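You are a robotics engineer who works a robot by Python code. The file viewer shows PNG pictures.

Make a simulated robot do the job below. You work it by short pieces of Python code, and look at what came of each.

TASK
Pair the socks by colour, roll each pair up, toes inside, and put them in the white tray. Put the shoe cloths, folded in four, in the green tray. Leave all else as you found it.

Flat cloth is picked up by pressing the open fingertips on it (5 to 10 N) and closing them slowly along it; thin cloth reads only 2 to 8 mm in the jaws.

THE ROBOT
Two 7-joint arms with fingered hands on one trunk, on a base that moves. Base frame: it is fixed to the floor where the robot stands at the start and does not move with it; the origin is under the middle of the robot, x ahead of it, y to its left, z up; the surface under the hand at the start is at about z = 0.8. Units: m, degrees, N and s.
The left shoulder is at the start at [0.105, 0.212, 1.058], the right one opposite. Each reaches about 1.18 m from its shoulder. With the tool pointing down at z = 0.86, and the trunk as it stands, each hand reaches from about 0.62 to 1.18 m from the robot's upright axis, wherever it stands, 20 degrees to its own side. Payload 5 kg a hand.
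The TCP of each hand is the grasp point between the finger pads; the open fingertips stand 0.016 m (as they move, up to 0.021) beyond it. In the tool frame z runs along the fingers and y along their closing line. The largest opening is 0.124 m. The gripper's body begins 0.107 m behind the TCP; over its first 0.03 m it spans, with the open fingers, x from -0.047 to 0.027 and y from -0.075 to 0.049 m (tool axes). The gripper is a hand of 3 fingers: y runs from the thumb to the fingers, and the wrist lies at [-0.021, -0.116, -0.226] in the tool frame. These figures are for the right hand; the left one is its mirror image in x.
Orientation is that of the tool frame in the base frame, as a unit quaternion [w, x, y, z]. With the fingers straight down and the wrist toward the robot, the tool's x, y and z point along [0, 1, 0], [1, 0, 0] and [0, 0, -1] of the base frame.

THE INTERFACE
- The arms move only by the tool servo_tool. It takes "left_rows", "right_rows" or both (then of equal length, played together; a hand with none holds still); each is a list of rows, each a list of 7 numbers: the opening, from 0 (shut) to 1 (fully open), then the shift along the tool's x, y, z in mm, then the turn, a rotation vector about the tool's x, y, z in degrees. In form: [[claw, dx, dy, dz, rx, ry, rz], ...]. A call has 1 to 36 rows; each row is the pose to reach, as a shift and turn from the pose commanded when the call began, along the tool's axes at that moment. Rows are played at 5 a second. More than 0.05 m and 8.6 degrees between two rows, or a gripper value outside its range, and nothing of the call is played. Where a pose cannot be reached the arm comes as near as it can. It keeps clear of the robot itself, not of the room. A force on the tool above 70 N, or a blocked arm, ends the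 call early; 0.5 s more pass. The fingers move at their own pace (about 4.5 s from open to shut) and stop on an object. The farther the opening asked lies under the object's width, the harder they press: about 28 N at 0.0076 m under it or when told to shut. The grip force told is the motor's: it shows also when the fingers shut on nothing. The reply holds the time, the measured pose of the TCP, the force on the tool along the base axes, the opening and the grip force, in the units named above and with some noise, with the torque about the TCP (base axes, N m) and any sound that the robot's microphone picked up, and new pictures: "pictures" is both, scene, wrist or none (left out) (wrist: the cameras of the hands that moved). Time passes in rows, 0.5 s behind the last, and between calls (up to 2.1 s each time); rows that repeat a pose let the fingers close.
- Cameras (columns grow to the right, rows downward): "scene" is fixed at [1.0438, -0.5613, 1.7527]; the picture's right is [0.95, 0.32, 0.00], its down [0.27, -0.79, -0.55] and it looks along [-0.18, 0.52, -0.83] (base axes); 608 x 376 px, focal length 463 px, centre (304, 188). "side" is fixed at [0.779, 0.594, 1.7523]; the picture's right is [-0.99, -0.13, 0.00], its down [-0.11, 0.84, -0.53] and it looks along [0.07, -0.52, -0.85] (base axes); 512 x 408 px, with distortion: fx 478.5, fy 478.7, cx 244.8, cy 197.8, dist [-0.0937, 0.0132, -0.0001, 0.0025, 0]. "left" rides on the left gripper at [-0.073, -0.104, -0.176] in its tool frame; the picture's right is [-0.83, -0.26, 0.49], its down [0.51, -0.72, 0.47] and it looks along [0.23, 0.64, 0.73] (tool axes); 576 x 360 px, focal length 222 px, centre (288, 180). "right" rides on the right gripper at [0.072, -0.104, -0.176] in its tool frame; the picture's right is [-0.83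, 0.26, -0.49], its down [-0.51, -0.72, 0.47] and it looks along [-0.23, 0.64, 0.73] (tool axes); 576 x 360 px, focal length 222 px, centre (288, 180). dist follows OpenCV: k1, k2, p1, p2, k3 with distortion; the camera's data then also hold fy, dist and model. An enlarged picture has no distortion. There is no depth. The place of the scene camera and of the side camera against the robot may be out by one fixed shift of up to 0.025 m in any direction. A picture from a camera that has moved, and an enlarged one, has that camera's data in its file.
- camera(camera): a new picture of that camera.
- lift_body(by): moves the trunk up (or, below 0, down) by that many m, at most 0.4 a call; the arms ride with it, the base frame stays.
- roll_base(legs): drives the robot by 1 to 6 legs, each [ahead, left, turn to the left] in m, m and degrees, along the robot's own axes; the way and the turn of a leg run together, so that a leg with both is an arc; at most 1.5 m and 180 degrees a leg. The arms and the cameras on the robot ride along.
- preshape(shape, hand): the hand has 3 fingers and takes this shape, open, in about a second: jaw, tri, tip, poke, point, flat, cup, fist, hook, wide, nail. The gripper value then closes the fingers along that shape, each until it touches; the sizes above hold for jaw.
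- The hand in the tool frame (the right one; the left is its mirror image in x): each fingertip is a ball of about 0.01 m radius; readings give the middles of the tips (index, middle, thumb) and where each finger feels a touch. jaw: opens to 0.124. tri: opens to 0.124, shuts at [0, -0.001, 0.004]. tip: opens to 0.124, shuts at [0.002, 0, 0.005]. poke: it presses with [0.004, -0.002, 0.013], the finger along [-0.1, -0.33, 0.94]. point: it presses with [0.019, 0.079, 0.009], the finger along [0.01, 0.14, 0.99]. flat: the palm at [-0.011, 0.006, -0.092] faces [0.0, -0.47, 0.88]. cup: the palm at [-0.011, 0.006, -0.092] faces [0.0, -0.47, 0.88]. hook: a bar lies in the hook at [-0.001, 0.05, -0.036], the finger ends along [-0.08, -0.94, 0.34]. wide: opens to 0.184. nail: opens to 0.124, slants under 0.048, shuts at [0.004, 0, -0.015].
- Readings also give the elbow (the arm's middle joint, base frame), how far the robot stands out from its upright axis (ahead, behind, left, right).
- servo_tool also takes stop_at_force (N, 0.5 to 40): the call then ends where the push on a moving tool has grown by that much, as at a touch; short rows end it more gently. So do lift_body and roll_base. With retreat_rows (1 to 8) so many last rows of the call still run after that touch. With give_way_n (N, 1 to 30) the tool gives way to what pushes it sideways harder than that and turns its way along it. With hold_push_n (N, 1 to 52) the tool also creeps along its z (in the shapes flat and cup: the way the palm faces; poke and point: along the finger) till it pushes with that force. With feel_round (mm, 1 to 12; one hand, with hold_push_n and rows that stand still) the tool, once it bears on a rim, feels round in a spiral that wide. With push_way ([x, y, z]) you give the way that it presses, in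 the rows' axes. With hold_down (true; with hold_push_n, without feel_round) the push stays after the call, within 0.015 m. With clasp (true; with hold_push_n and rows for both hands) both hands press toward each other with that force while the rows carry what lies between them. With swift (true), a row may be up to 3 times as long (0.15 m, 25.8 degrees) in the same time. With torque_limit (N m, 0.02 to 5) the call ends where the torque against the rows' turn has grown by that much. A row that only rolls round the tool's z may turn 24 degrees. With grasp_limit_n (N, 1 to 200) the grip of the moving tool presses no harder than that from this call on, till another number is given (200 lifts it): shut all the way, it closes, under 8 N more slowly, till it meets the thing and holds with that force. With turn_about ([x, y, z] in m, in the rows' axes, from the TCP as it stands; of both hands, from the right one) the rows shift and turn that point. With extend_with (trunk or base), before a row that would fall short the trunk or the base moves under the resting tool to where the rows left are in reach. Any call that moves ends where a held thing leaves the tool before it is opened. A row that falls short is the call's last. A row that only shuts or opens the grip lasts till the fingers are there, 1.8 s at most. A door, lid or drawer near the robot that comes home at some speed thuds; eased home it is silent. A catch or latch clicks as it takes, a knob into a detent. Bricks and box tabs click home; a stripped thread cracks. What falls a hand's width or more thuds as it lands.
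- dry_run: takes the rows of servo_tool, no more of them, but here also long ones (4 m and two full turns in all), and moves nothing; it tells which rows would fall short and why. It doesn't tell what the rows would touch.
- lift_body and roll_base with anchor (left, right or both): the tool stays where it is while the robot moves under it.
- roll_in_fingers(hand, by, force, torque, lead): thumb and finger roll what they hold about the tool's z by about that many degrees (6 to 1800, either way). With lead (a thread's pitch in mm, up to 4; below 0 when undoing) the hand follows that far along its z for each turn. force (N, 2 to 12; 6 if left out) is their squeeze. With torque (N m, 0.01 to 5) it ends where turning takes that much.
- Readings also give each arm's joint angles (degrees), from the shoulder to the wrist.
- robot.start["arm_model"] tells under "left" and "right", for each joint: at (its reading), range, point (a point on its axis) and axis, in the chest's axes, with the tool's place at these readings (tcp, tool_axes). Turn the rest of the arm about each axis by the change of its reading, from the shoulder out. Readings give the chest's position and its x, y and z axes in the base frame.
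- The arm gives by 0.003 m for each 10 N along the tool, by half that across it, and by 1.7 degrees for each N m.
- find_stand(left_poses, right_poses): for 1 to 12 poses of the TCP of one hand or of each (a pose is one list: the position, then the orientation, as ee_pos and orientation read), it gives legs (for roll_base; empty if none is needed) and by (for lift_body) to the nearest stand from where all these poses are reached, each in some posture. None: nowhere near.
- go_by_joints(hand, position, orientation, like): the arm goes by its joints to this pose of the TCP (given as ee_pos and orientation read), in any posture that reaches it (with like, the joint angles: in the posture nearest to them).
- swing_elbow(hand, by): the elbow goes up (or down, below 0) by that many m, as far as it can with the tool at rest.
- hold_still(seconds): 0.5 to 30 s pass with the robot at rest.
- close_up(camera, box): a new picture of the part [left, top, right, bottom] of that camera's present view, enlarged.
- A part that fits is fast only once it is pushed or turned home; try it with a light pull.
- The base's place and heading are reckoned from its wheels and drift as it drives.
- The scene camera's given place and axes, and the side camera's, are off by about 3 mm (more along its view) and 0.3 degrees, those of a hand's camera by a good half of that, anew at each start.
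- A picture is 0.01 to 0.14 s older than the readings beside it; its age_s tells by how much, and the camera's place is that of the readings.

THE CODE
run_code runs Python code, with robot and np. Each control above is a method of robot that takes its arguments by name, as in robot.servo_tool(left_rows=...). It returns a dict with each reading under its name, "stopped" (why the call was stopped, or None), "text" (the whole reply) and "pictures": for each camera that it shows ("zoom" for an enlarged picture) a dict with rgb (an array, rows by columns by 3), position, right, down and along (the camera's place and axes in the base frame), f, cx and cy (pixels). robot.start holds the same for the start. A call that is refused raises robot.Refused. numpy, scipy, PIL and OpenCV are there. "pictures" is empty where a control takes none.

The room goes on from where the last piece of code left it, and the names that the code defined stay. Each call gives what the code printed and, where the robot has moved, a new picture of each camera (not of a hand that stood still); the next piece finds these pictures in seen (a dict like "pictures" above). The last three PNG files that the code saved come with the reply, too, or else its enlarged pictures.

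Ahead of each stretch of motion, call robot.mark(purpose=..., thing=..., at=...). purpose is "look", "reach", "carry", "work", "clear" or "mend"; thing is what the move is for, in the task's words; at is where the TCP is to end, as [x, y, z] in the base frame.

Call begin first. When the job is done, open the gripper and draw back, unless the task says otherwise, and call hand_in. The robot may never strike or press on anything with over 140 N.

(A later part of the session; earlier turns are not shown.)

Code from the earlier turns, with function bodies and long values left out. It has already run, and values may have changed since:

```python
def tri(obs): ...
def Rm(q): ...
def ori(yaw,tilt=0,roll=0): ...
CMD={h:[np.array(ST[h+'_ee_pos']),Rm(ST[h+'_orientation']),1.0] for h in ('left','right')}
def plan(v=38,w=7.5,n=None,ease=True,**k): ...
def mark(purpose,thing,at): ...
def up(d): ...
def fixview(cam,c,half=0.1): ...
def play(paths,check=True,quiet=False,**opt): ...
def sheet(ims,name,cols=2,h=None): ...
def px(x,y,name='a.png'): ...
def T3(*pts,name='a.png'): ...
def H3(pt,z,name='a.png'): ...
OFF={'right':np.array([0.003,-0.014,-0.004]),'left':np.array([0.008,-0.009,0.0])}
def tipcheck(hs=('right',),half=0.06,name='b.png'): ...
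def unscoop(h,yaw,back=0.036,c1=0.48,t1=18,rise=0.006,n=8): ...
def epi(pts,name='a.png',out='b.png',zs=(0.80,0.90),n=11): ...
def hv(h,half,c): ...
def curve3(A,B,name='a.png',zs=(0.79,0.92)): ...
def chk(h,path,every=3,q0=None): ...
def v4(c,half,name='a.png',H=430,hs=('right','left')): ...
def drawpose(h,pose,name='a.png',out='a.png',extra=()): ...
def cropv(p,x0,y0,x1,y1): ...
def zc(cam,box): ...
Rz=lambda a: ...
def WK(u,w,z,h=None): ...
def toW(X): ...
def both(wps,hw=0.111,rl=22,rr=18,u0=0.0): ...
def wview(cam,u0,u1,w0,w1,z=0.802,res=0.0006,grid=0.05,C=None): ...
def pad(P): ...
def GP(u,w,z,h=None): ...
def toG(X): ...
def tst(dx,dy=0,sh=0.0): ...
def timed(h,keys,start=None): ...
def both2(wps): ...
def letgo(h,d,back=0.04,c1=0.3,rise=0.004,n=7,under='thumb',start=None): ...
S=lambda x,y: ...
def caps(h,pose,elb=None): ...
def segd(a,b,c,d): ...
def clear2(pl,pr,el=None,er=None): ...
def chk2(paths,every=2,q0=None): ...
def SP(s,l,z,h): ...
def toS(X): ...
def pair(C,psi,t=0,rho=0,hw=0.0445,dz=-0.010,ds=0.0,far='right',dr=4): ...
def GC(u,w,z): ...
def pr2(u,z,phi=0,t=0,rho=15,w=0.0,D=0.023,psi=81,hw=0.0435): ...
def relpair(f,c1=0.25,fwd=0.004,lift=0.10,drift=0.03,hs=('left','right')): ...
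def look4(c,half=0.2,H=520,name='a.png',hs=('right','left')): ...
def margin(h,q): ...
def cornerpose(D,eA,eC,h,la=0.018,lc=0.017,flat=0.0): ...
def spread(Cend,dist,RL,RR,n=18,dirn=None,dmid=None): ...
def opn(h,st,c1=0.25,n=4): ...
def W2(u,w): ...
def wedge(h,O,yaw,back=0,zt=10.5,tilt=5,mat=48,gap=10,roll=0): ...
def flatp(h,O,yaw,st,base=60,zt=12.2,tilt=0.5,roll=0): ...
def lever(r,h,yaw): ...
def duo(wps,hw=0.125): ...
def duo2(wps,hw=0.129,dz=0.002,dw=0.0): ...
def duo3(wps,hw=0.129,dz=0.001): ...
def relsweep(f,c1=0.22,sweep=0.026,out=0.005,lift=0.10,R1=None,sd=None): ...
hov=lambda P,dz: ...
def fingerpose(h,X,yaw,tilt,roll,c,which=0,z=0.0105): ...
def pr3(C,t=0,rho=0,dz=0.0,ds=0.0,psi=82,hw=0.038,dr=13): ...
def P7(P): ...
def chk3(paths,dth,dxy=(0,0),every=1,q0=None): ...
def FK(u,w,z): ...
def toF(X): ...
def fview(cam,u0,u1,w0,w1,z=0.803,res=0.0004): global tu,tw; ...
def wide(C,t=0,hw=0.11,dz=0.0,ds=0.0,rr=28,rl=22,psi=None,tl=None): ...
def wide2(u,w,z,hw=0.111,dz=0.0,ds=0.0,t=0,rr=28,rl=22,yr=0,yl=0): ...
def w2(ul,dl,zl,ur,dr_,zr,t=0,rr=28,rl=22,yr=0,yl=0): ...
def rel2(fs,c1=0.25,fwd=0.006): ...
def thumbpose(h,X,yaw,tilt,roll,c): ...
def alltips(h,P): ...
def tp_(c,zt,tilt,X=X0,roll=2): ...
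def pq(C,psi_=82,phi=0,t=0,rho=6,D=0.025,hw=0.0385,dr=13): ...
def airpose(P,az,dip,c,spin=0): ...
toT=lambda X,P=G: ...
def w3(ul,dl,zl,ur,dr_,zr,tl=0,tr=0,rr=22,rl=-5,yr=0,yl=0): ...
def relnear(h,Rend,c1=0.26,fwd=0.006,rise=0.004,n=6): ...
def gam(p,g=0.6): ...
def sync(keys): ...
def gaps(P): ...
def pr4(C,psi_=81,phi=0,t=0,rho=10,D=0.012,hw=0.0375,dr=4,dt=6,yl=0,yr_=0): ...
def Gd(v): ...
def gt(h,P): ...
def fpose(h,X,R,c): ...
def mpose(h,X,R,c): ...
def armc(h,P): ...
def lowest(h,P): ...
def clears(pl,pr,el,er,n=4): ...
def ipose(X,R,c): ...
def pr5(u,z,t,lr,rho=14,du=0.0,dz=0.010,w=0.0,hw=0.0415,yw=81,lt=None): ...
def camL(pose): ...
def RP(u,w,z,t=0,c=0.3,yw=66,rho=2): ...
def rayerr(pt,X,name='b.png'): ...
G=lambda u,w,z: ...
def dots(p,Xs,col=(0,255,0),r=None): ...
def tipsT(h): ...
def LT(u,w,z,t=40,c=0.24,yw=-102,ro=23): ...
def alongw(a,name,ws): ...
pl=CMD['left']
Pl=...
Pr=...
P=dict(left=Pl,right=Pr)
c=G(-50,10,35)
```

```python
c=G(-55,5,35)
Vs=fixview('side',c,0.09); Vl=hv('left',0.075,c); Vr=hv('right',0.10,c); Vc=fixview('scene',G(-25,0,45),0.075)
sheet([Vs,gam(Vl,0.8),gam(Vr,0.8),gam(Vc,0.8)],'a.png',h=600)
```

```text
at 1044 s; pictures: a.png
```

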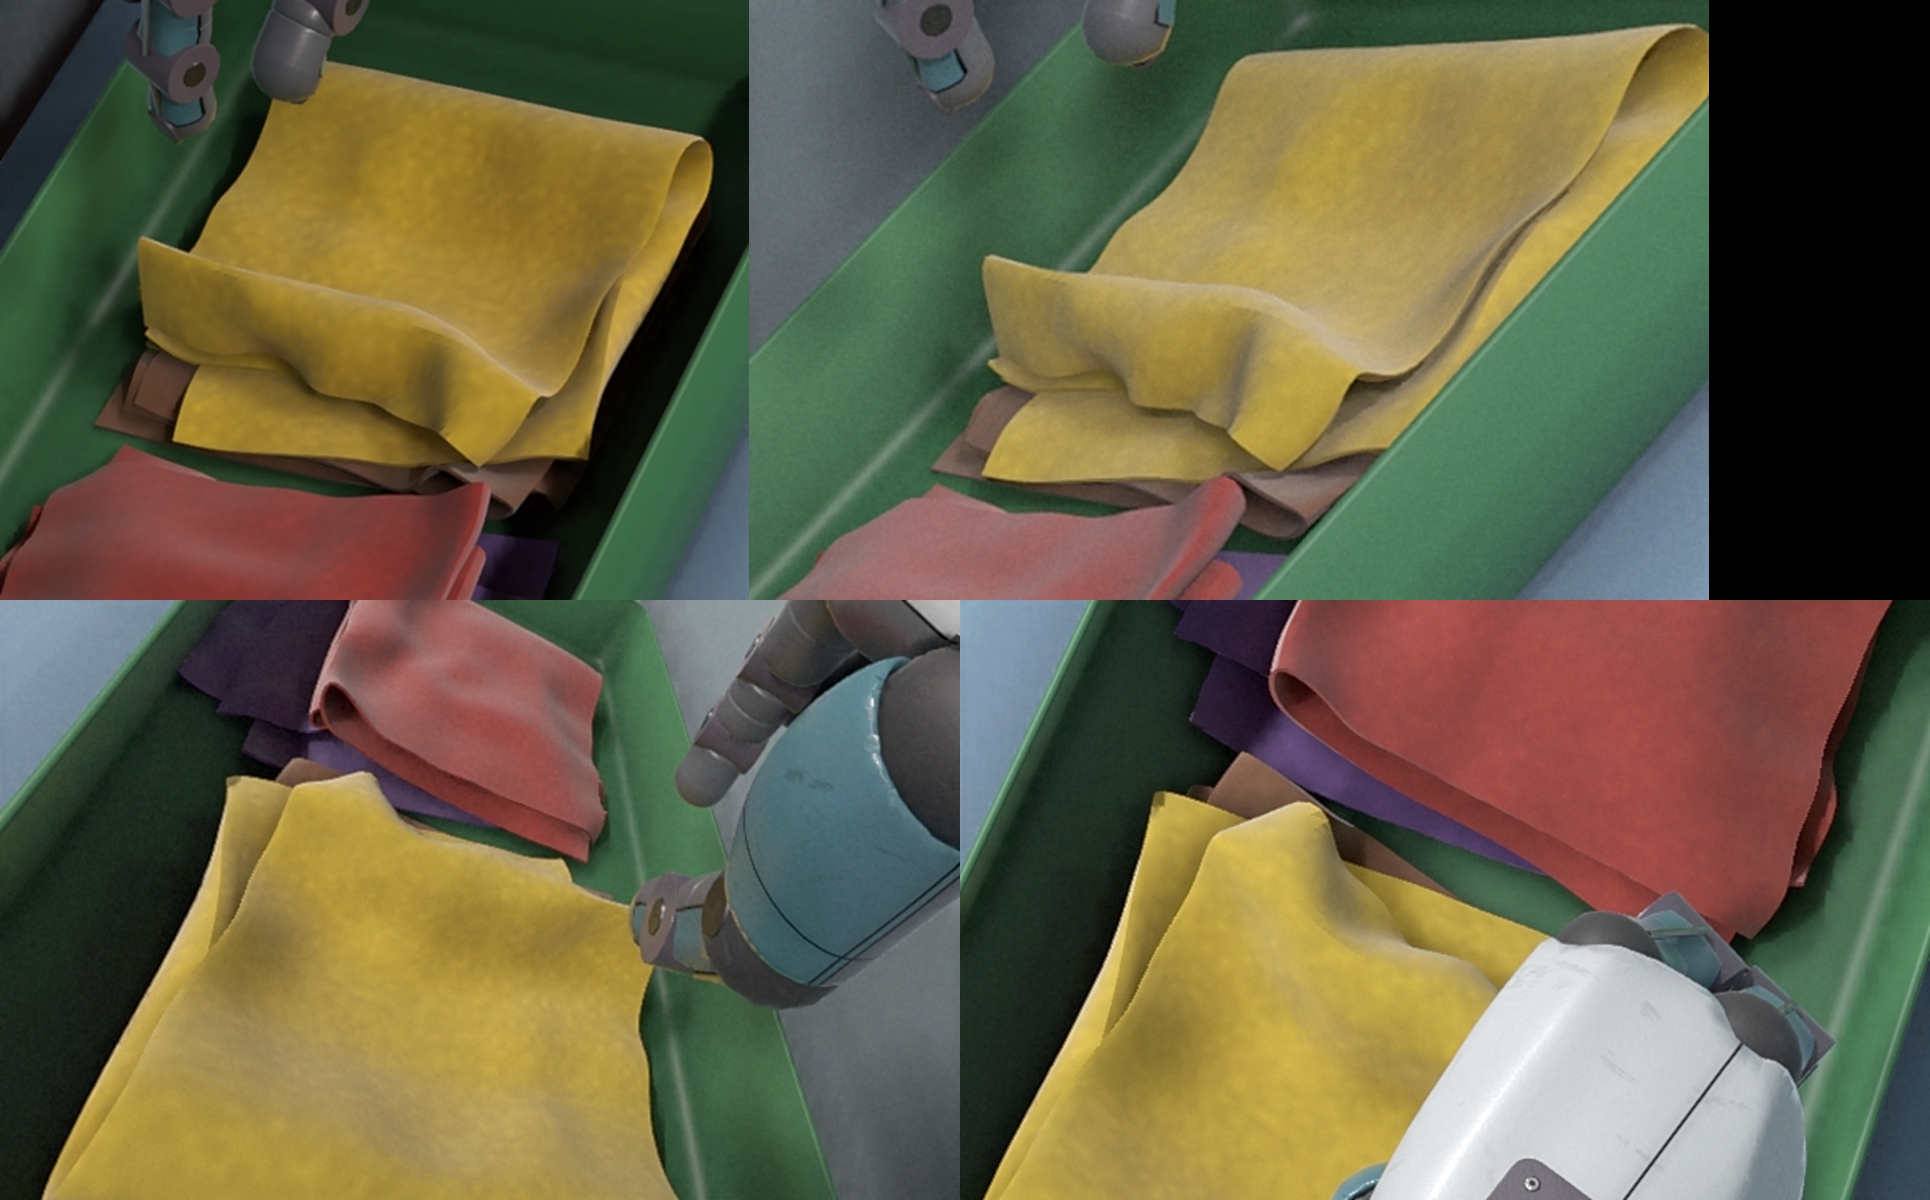

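```python
for nm,pts in [('3rd corner',[(174,441),(983,475)]),('3rd corner R',[(174,441),(563,858)]),('crest far',[(141,238),(988,256)]),('top corner',[(148,327),(998,356)]),('2nd corner',[(147,335),(989,364)]),('near corner',[(479,466),(1283,471)]),('crest near',[(541,397),(1356,374)]),('crest near RS',[(541,397),(297,785),(1215,835)]),('e1',[(442,434),(1229,429)]),('e2',[(312,391),(1135,402)]),('e3',[(370,402),(1190,411)]),('fold near',[(700,138),(1688,28)]),('fold far',[(322,62),(1243,57)])]:
    X,e=T3(*pts); print(nm,toG(X),e)
A=[(170,248),(230,268),(300,286),(370,300),(430,320),(480,352)]
B=[(628,906),(575,885),(520,870),(460,862),(415,838),(380,790),(360,775)]
X=curve3(A,B); print([toG(x).round().tolist() for x in X])
for nm,a in [('foot1',(200,362)),('foot2',(270,366)),('foot3',(312,391)),('foot4',(370,402)),('foot5',(442,434))]:
    print(nm,[toG(H3(a,0.8+z/1000))[:2].round().tolist()+[z] for z in (20,26,32)])
```

```text
3rd corner [ 1.4 52.2 18.5] [0.0009 0.0009]
3rd corner R [-1.5 53.9 13.2] [0.0009 0.0009]
crest far [-47.6  78.1  50. ] [0.0005 0.0005]
top corner [-33.6  74.6  27. ] [0.0008 0.0008]
2nd corner [-28.6  72.3  28.8] [0.0007 0.0007]
near corner [ -9.6 -45.6  26.2] [0.0009 0.0009]
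crest near [-25.5 -62.   44.3] [0.0005 0.0005]
crest near RS [-30.6 -58.7  37.4] [0.0002 0.0005 0.0005]
e1 [ -8.1 -36.2  38.9] [0.0011 0.0011]
e2 [-24.9  15.9  25.4] [0.0011 0.0011]
e3 [-24.8  -3.3  25.8] [0.0006 0.0006]
fold near [-135.4  -73.2   52.4] [0.0005 0.0005]
fold far [-130.5   53.4   52.8] [0.0021 0.0021]
(170, 248) [([1.225, -0.308, 0.847], 25.1)]
(230, 268) [([1.206, -0.305, 0.844], 0.7)]
(300, 286) [([1.182, -0.3, 0.845], 0.9)]
(370, 300) [([1.16, -0.298, 0.844], 0.4)]
(430, 320) [([1.14, -0.293, 0.843], 0.4)]
(480, 352) [([1.12, -0.276, 0.849], 0.3)]
[[-48.0, 69.0, 48.0], [-48.0, 50.0, 44.0], [-46.0, 26.0, 45.0], [-48.0, 3.0, 44.0], [-46.0, -17.0, 44.0], [-33.0, -40.0, 49.0]]
foot1 [[-29.0, 57.0, 20], [-24.0, 53.0, 26], [-19.0, 50.0, 32]]
foot2 [[-34.0, 35.0, 20], [-29.0, 32.0, 26], [-24.0, 28.0, 32]]
foot3 [[-28.0, 19.0, 20], [-23.0, 15.0, 26], [-18.0, 12.0, 32]]
foot4 [[-29.0, -0.0, 20], [-24.0, -4.0, 26], [-19.0, -7.0, 32]]
foot5 [[-23.0, -27.0, 20], [-18.0, -30.0, 26], [-13.0, -33.0, 32]]
at 1044 s; pictures: none, as the robot has not moved
```

```python
Pr=plan(right=[RP(-48,36,92,10,0.28,28,1),RP(-34,27,68,0,0.33,-9,0)])
print(len(Pr['right'])); chk2(Pr,every=4); print([lowest('right',x) for x in Pr['right']])
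mark('work','yellow shoe cloth',RP(-14,27,39,0,0.33,-9,0)[0])
r=play(Pr)
c=G(-40,25,40)
print([toG(x) for x in tipsT('right')])
T=[tipsT('right')[0],tipsT('right')[2]]
sheet([dots(fixview('side',c,0.07),T),gam(dots(hv('left',0.06,c),T),0.8),gam(dots(hv('right',0.07,c),T),0.8),gam(dots(fixview('scene',G(-25,10,45),0.06),T),0.8)],'a.png',h=600)
```

```text
13
0 (np.float64(0.377), 2, 3) {'left': (0, 0, 119), 'right': (0, 0, 52)}
4 (np.float64(0.352), 2, 8) {'left': (0, 0, 119), 'right': (0, 0, 70)}
8 (np.float64(0.262), 2, 8) {'left': (0, 0, 119), 'right': (0, 0, 75)}
12 (np.float64(0.229), 2, 8) {'left': (0, 0, 119), 'right': (0, 0, 73)}
{'left': array([ 134.,   71., -104.,  120.,   76.,  -37.,   22.]), 'right': array([109.,  30., -84.,  73.,  49., -66.,  59.])}
[52, 51, 49, 47, 45, 43, 41, 40, 38, 38, 39, 39, 39]
t 1046.9 stopped: None
  right [1.1838, -0.2839, 0.8647] w 0.0403 gf 0.1 F [0.1, 0.1, -0.6] q [108.0, 30.1, -82.7, 73.1, 48.9, -66.0, 58.0] elb [0.7151, -0.5561, 1.112]
   right joints allow a turn about the tool's z of: [90.0, -100.0]
[array([-32.3,  56. ,  62.9]), array([-46.7,  23. , 124.4]), array([-32.4,  -3.7,  64.1])]
at 1047 s; pictures: scene, right, side, a.png
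```

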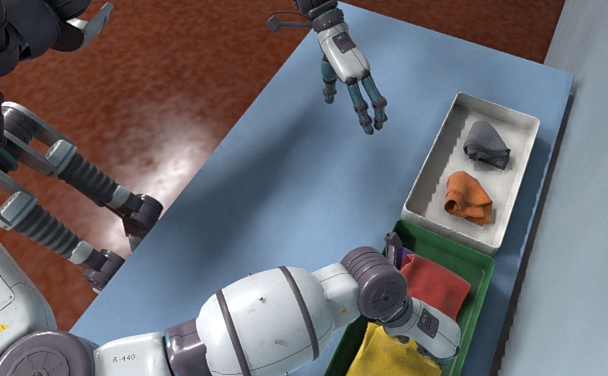

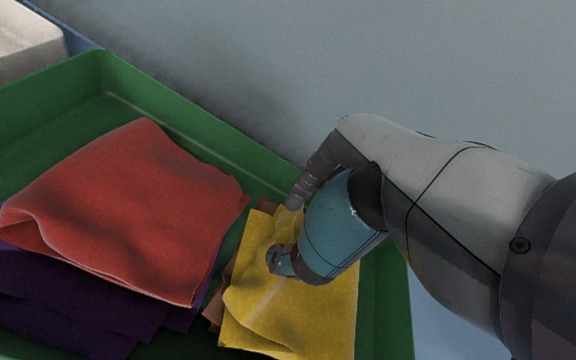

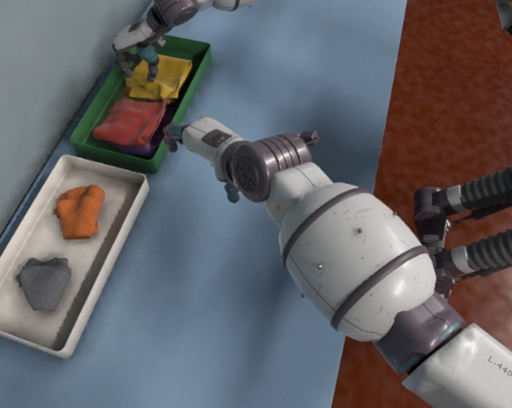

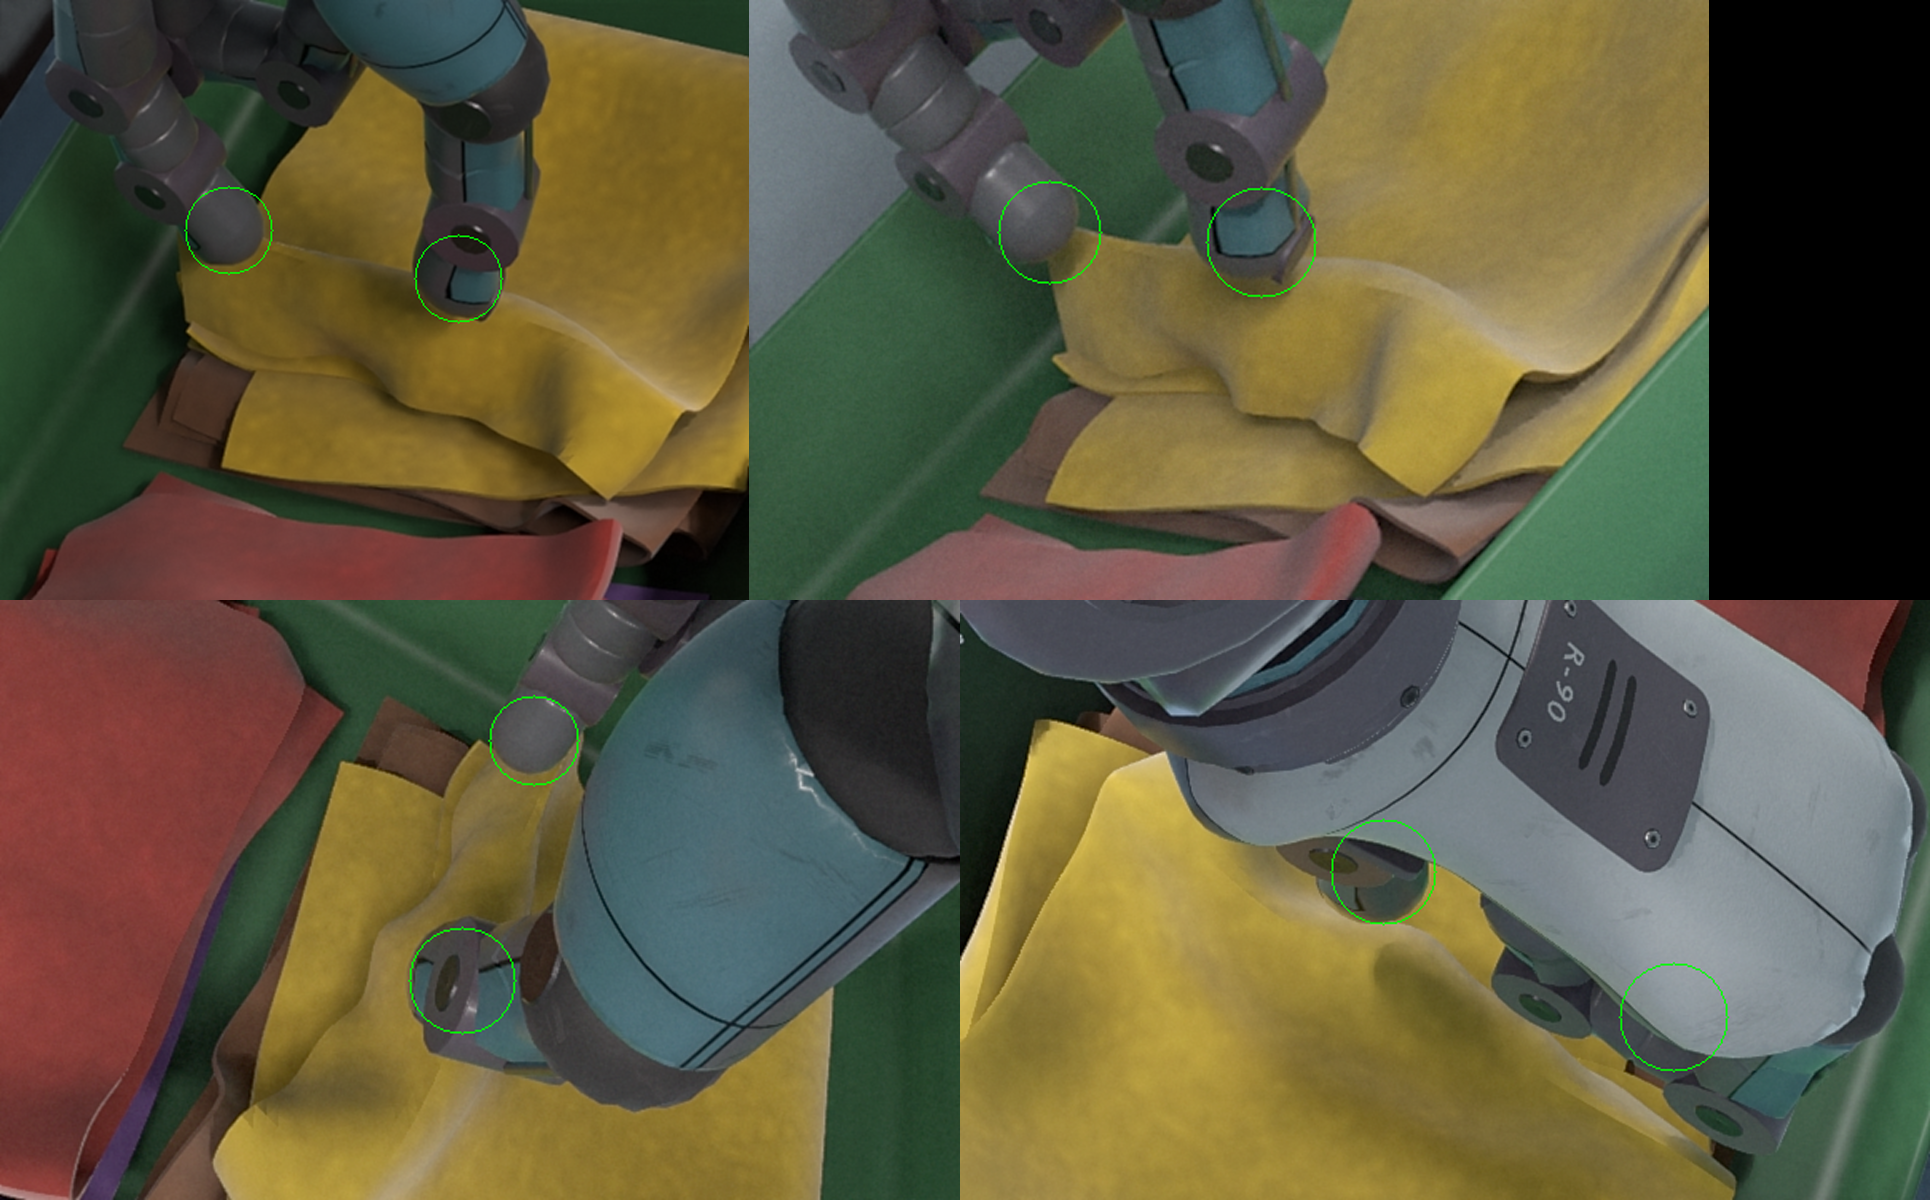

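```python
for nm,pts in [('top corner',[(190,322),(487,745)]),('2nd corner',[(188,332),(478,741)]),('3rd',[(223,467),(341,762)]),('kink',[(385,392),(385,925)]),('e1',[(563,457),(243,1120)])]:
    X,e=T3(*pts); print(nm,toG(X),e)
S=lambda u,w,z,c=0.33: RP(u,w,z,0,c,-9,0)
Pr={'right':timed('right',[(3,)+S(-35,24,52),(6,)+S(-32,23,40),(8,)+S(-28,23,37.5),(13,)+S(-14,23,37.5)])}
r=play(Pr)
c=G(-35,20,35)
T=[tipsT('right')[0],tipsT('right')[2]]
sheet([fixview('side',c,0.08),gam(hv('left',0.065,c),0.8),gam(hv('right',0.07,c),0.8)],'a.png',h=600)
```

```text
top corner [-35.1  75.8  24. ] [0.0005 0.0005]
2nd corner [-32.3  75.4  23.7] [0.0002 0.0002]
3rd [-1.9 55.  13.1] [0. 0.]
kink [-24.5  16.8  27.2] [0.002 0.002]
e1 [ -9.1 -35.8  36.7] [0.0002 0.0002]
t 1049.9 stopped: None
  right [1.1822, -0.2646, 0.8349] w 0.0403 gf 0.2 F [-0.1, -0.2, 0.0] q [106.4, 28.2, -83.7, 71.9, 47.1, -64.8, 60.0] elb [0.7191, -0.542, 1.098]
   right joints allow a turn about the tool's z of: [90.0, -90.0]
at 1050 s; pictures: scene, right, side, a.png
```

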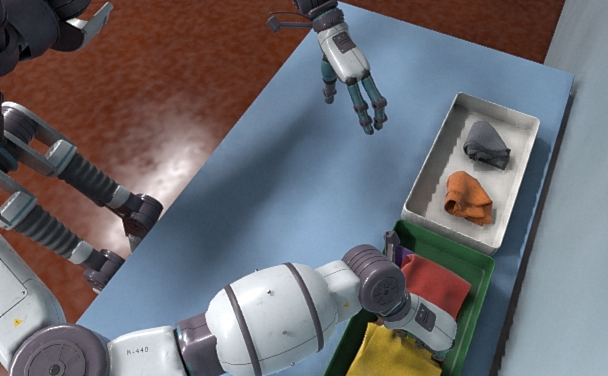

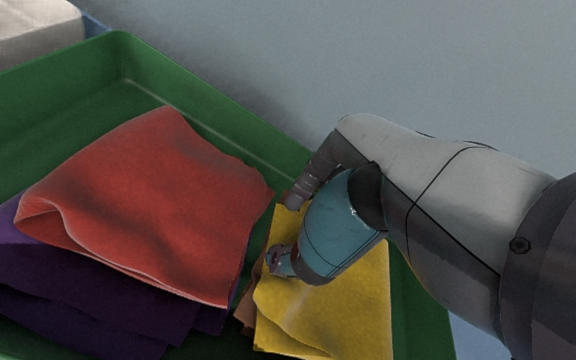

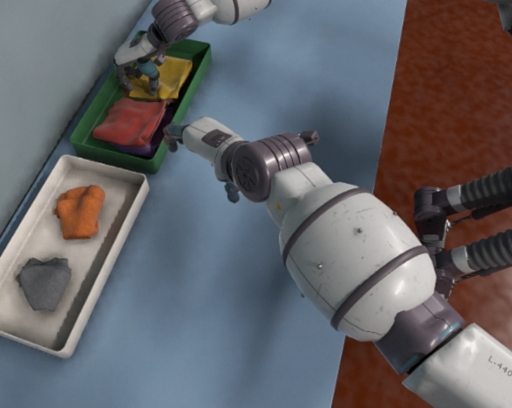

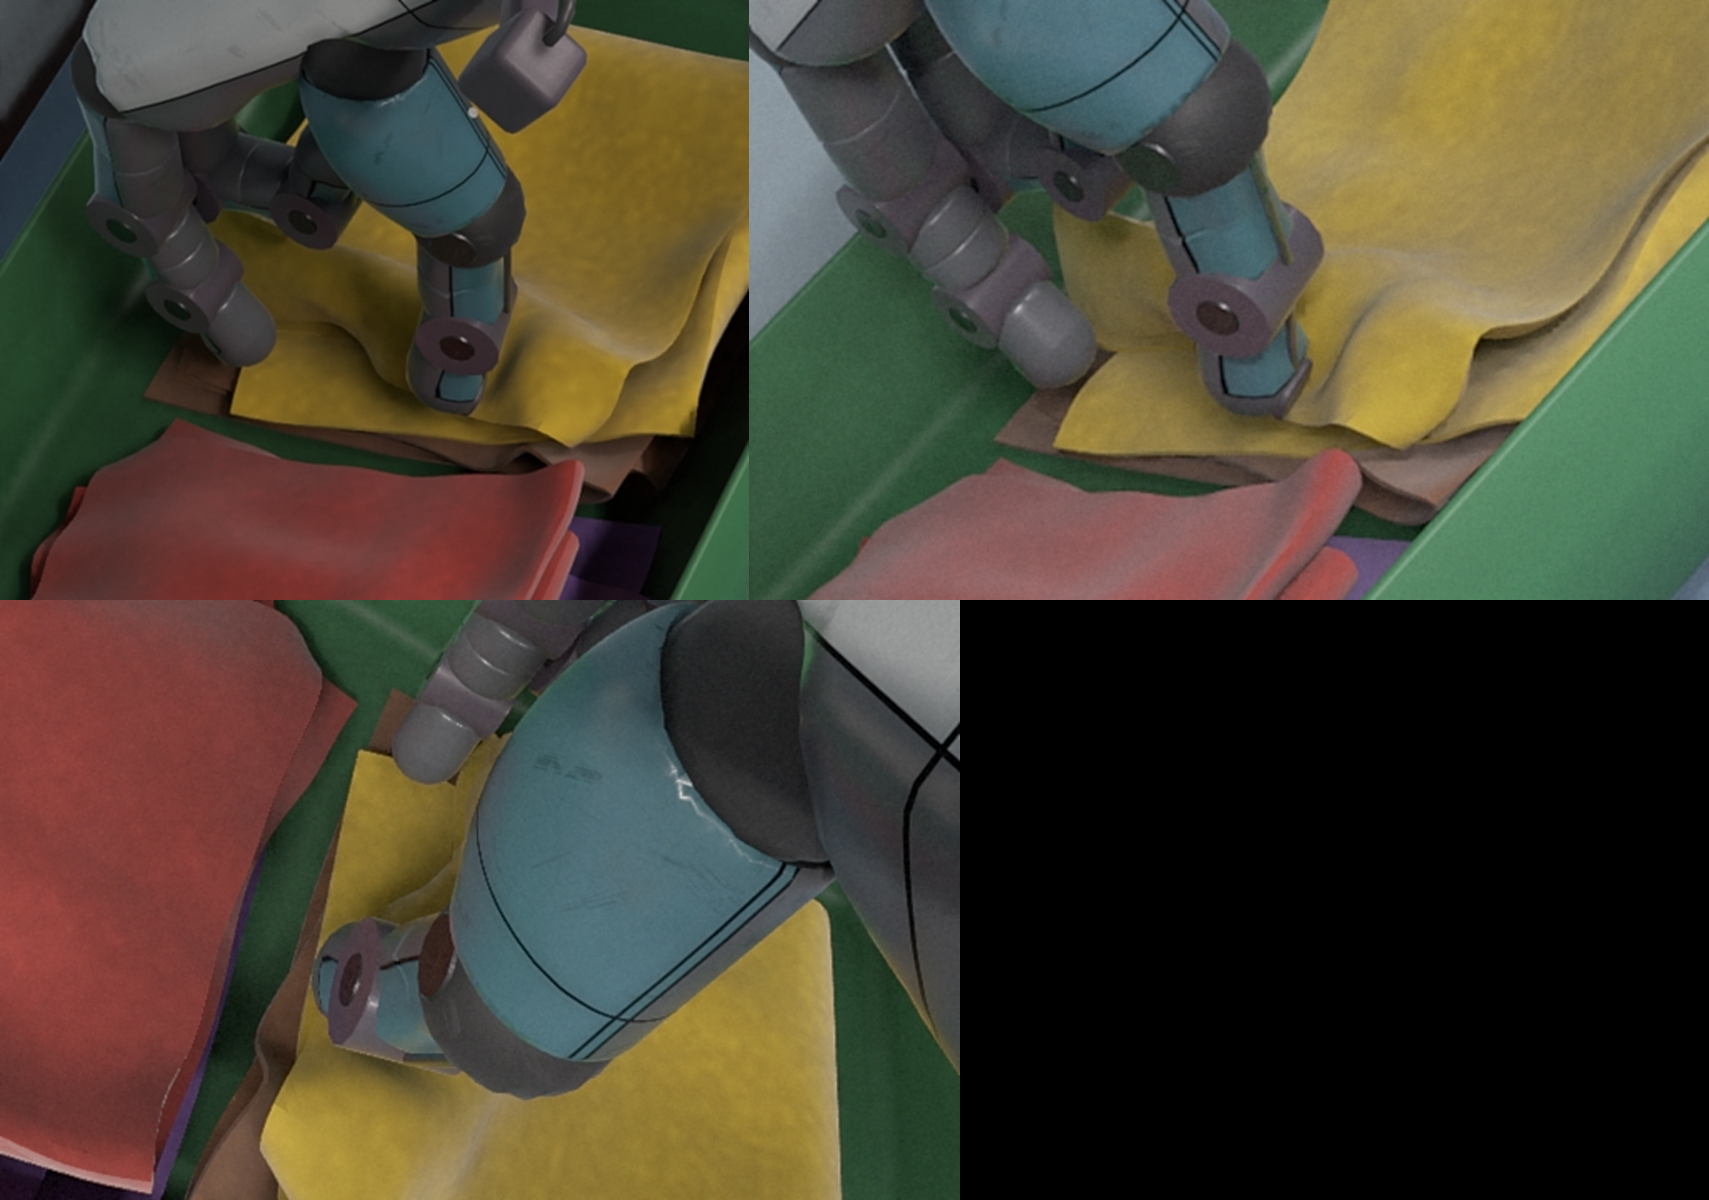

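```python
def IX(u,w,z,t=-10,c=0.3,yw=-9,rho=0):
    "right pose from the index tip's middle"
    R=ori(yw,t,-rho); g=0.0095+0.062*c
    return (G(u,w,z)-R@np.array([0.0012,g,0.004])+OFF['right']+np.array([0.0012,0,-0.0012]),R,c)
Pr={'right':timed('right',[(3,)+IX(-14,53,52,-3,0.33),(5,)+IX(-24,54,63,-7,0.33),(8,)+IX(-42,55,63,-10,0.33)])}
mark('work','yellow shoe cloth',IX(-18,55,30,-10,0.33)[0])
r=play(Pr)
c=G(-40,35,38)
T=[tipsT('right')[0],tipsT('right')[2]]; print([toG(x) for x in T])
sheet([fixview('side',c,0.065),gam(hv('left',0.055,c),0.8),gam(hv('right',0.06,c),0.8)],'a.png',h=600)
```

```text
t 1051.9 stopped: None
  right [1.1825, -0.2936, 0.8675] w 0.0403 gf 0.0 F [-0.2, 0.0, -0.5] q [109.1, 27.3, -81.1, 64.4, 59.7, -70.4, 48.4] elb [0.727, -0.5351, 1.1221]
   right joints allow a turn about the tool's z of: [80.0, -80.0]
[array([-42.1,  54.9,  60.9]), array([-42.2,  -3.7,  72.2])]
at 1052 s; pictures: scene, right, side, a.png
```

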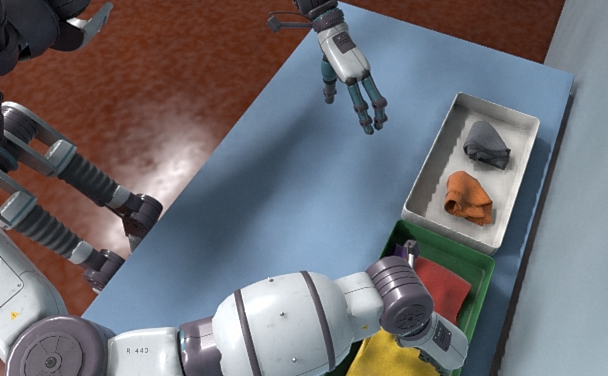

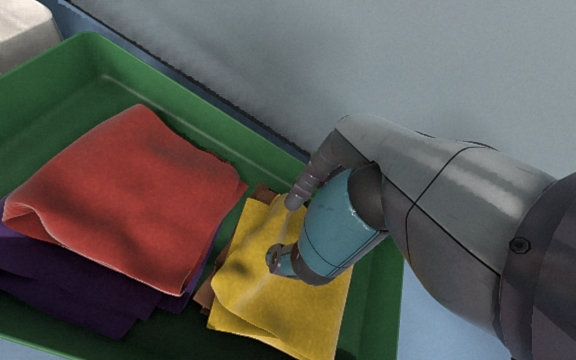

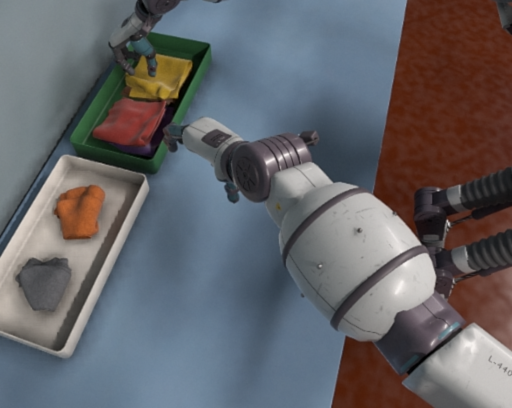

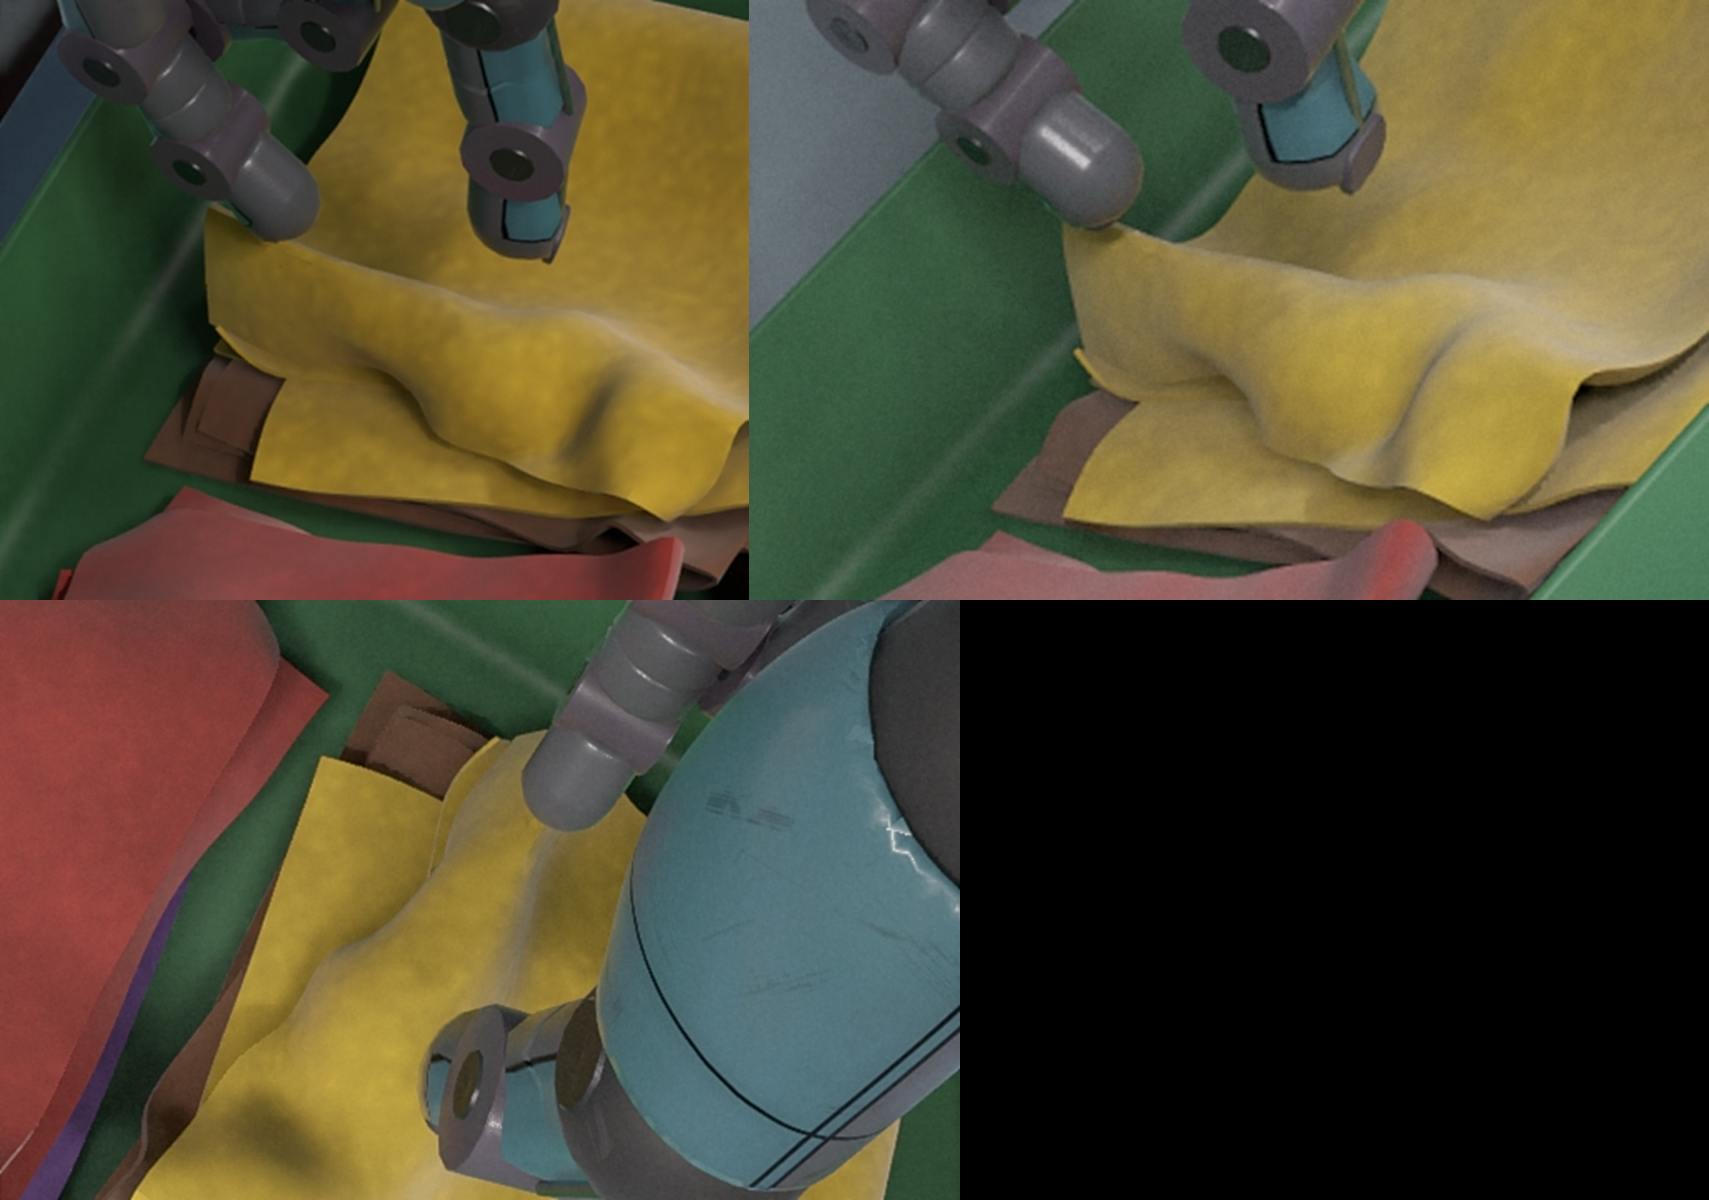

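```python
Pr={'right':timed('right',[(2,)+IX(-41,53,54,-10,0.33),(6,)+IX(-38,52,36,-10,0.33),(8,)+IX(-35,52,30,-10,0.33),(14,)+IX(-17,51,27,-10,0.33)])}
r=play(Pr)
c=G(-35,35,32)
T=[tipsT('right')[0],tipsT('right')[2]]; print([toG(x) for x in T])
sheet([fixview('side',c,0.065),gam(hv('left',0.055,c),0.8),gam(hv('right',0.06,c),0.8)],'a.png',h=600)
```

```text
t 1055.1 stopped: None
  right [1.1824, -0.2683, 0.8319] w 0.0403 gf 0.0 F [-0.1, 0.1, -0.2] q [107.6, 24.8, -82.6, 62.8, 58.2, -68.3, 50.5] elb [0.7321, -0.516, 1.1061]
   right joints allow a turn about the tool's z of: [70.0, -80.0]
[array([-17.1,  51. ,  25.2]), array([-17.2,  -7.6,  36.6])]
at 1055 s; pictures: scene, right, side, a.png
```

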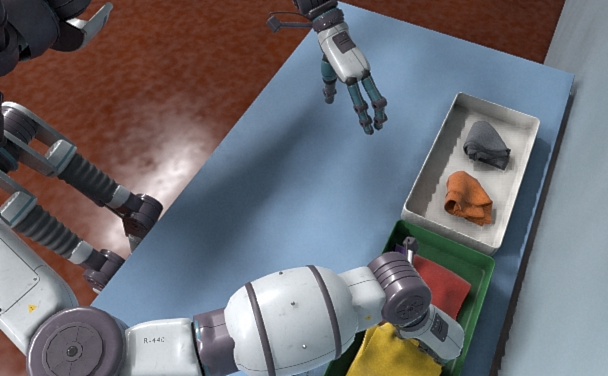

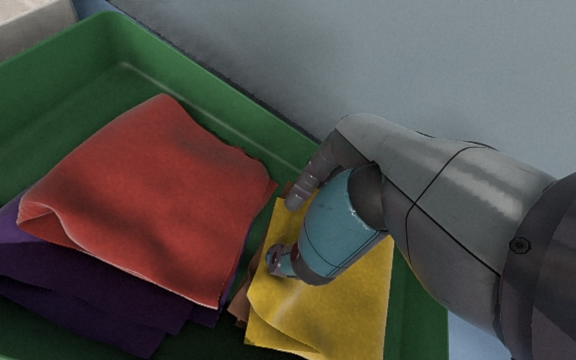

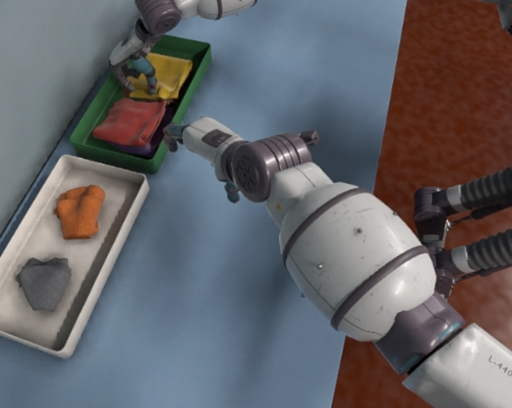

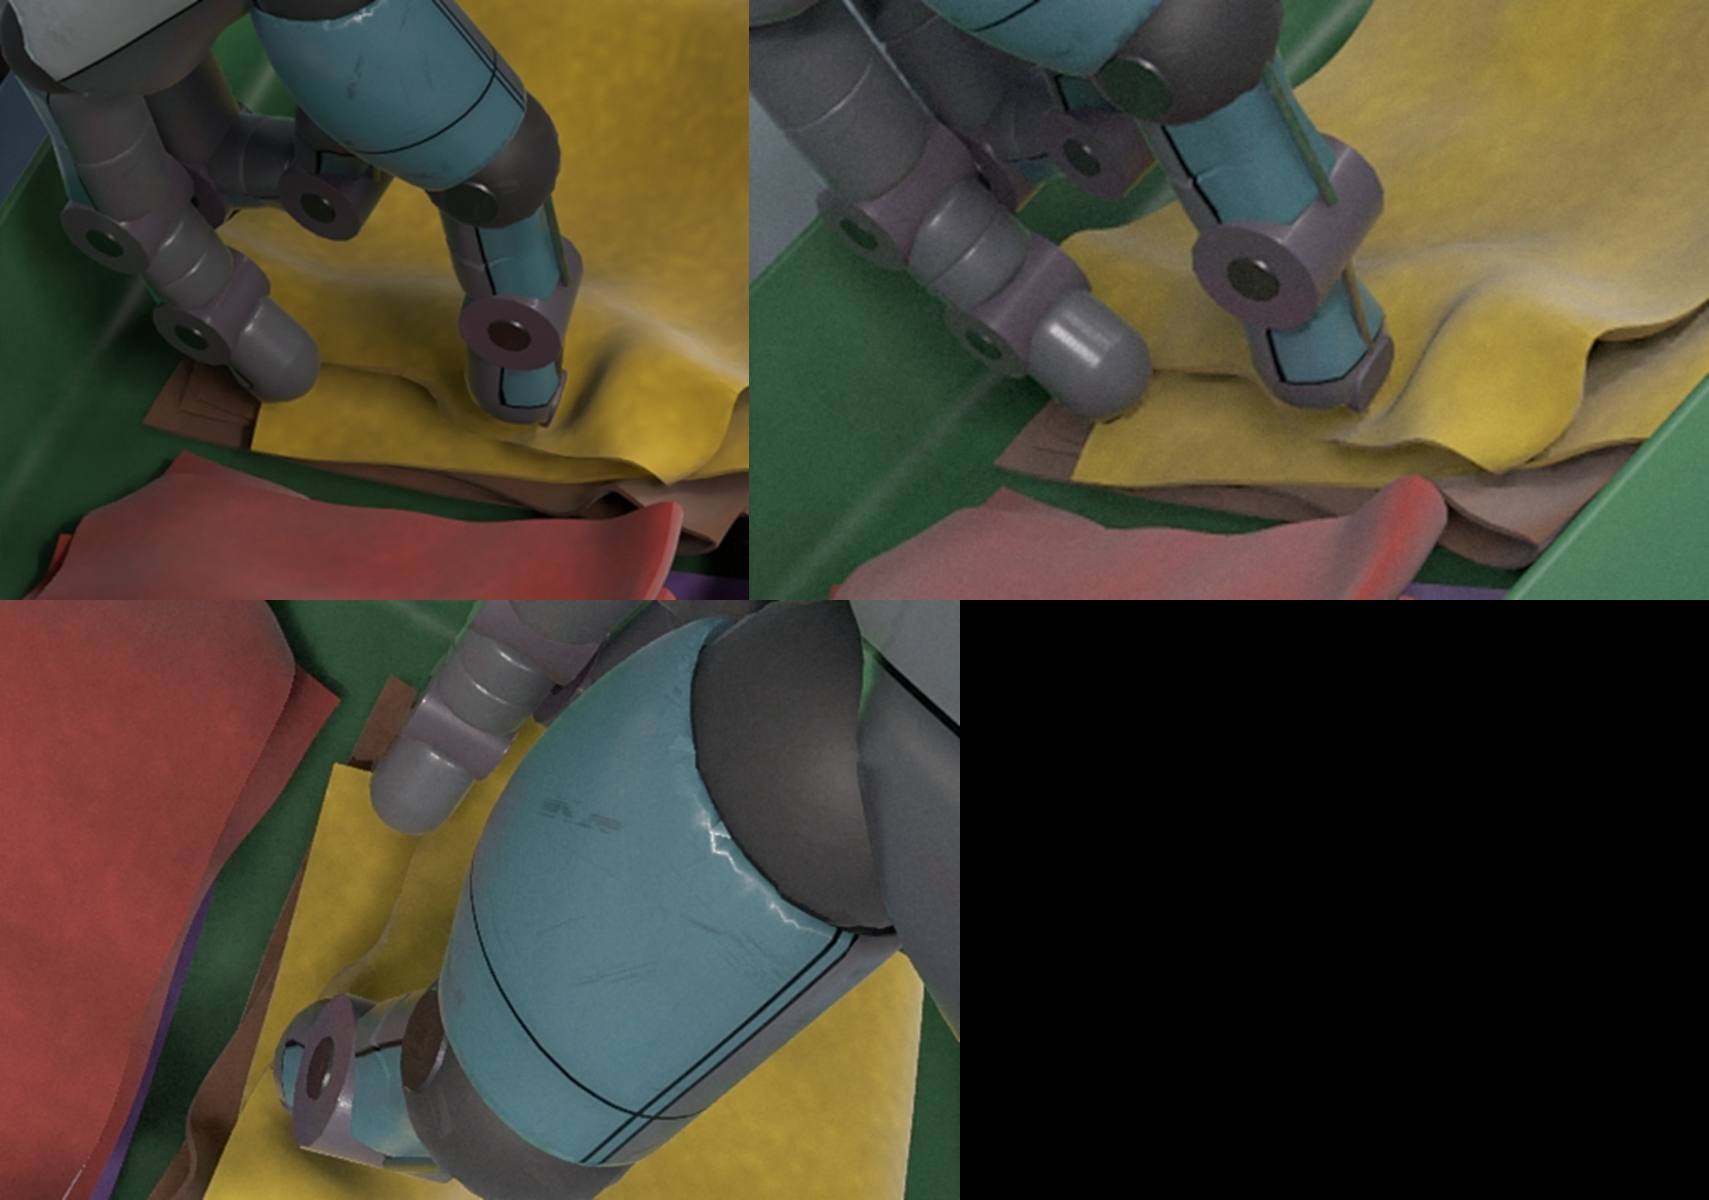

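```python
pr=CMD['right']
Pr={'right':timed('right',[(3,pr[0]+up(0.028),pr[1],0.33),(6,pr[0]+np.array([-0.025,-0.015,0.10]),ori(-5,-4,0),0.48),(11,np.array([1.03,-0.40,1.015]),ori(6,8,0),0.78),(15,np.array([0.94,-0.46,1.03]),ori(15,15,0),1.0)])}
chk2(Pr,every=4); print([lowest('right',x) for x in Pr['right']])
mark('clear','yellow shoe cloth',Pr['right'][-1][0])
r=play(Pr)
c=G(0,0,30)
sheet([fixview('side',c,0.17),gam(fixview('scene',G(60,0,30),0.15),0.85)],'a.png',h=690)
c=G(-60,5,35)
sheet([fixview('side',c,0.09),gam(hv('left',0.075,c),0.8)],'b.png',h=690)
```

```text
0 (np.float64(0.234), 2, 8) {'left': (0, 0, 119), 'right': (0, 0, 62)}
4 (np.float64(0.226), 3, 8) {'left': (0, 0, 119), 'right': (0, 0, 72)}
8 (np.float64(0.29), 3, 8) {'left': (0, 0, 119), 'right': (0, 0, 96)}
12 (np.float64(0.425), 3, 3) {'left': (0, 0, 119), 'right': (0, 0, 116)}
14 (np.float64(0.437), 3, 3) {'left': (0, 0, 119), 'right': (0, 0, 120)}
{'left': array([ 134.,   71., -104.,  120.,   76.,  -37.,   22.]), 'right': array([110.,  76., -76., 120.,  61., -50.,  38.])}
[17, 25, 34, 45, 63, 84, 94, 102, 114, 129, 142, 155, 165, 171, 175]
t 1058.6 stopped: None
  right [0.9401, -0.4603, 1.0297] w 0.1014 gf 0.0 F [0.5, -0.1, -0.3] q [108.8, 76.4, -75.1, 120.5, 60.3, -49.9, 37.9] elb [0.4352, -0.8012, 1.1801]
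   right joints allow a turn about the tool's z of: [130.0, -200.0]
at 1059 s; pictures: scene, right, side, a.png, b.png
```

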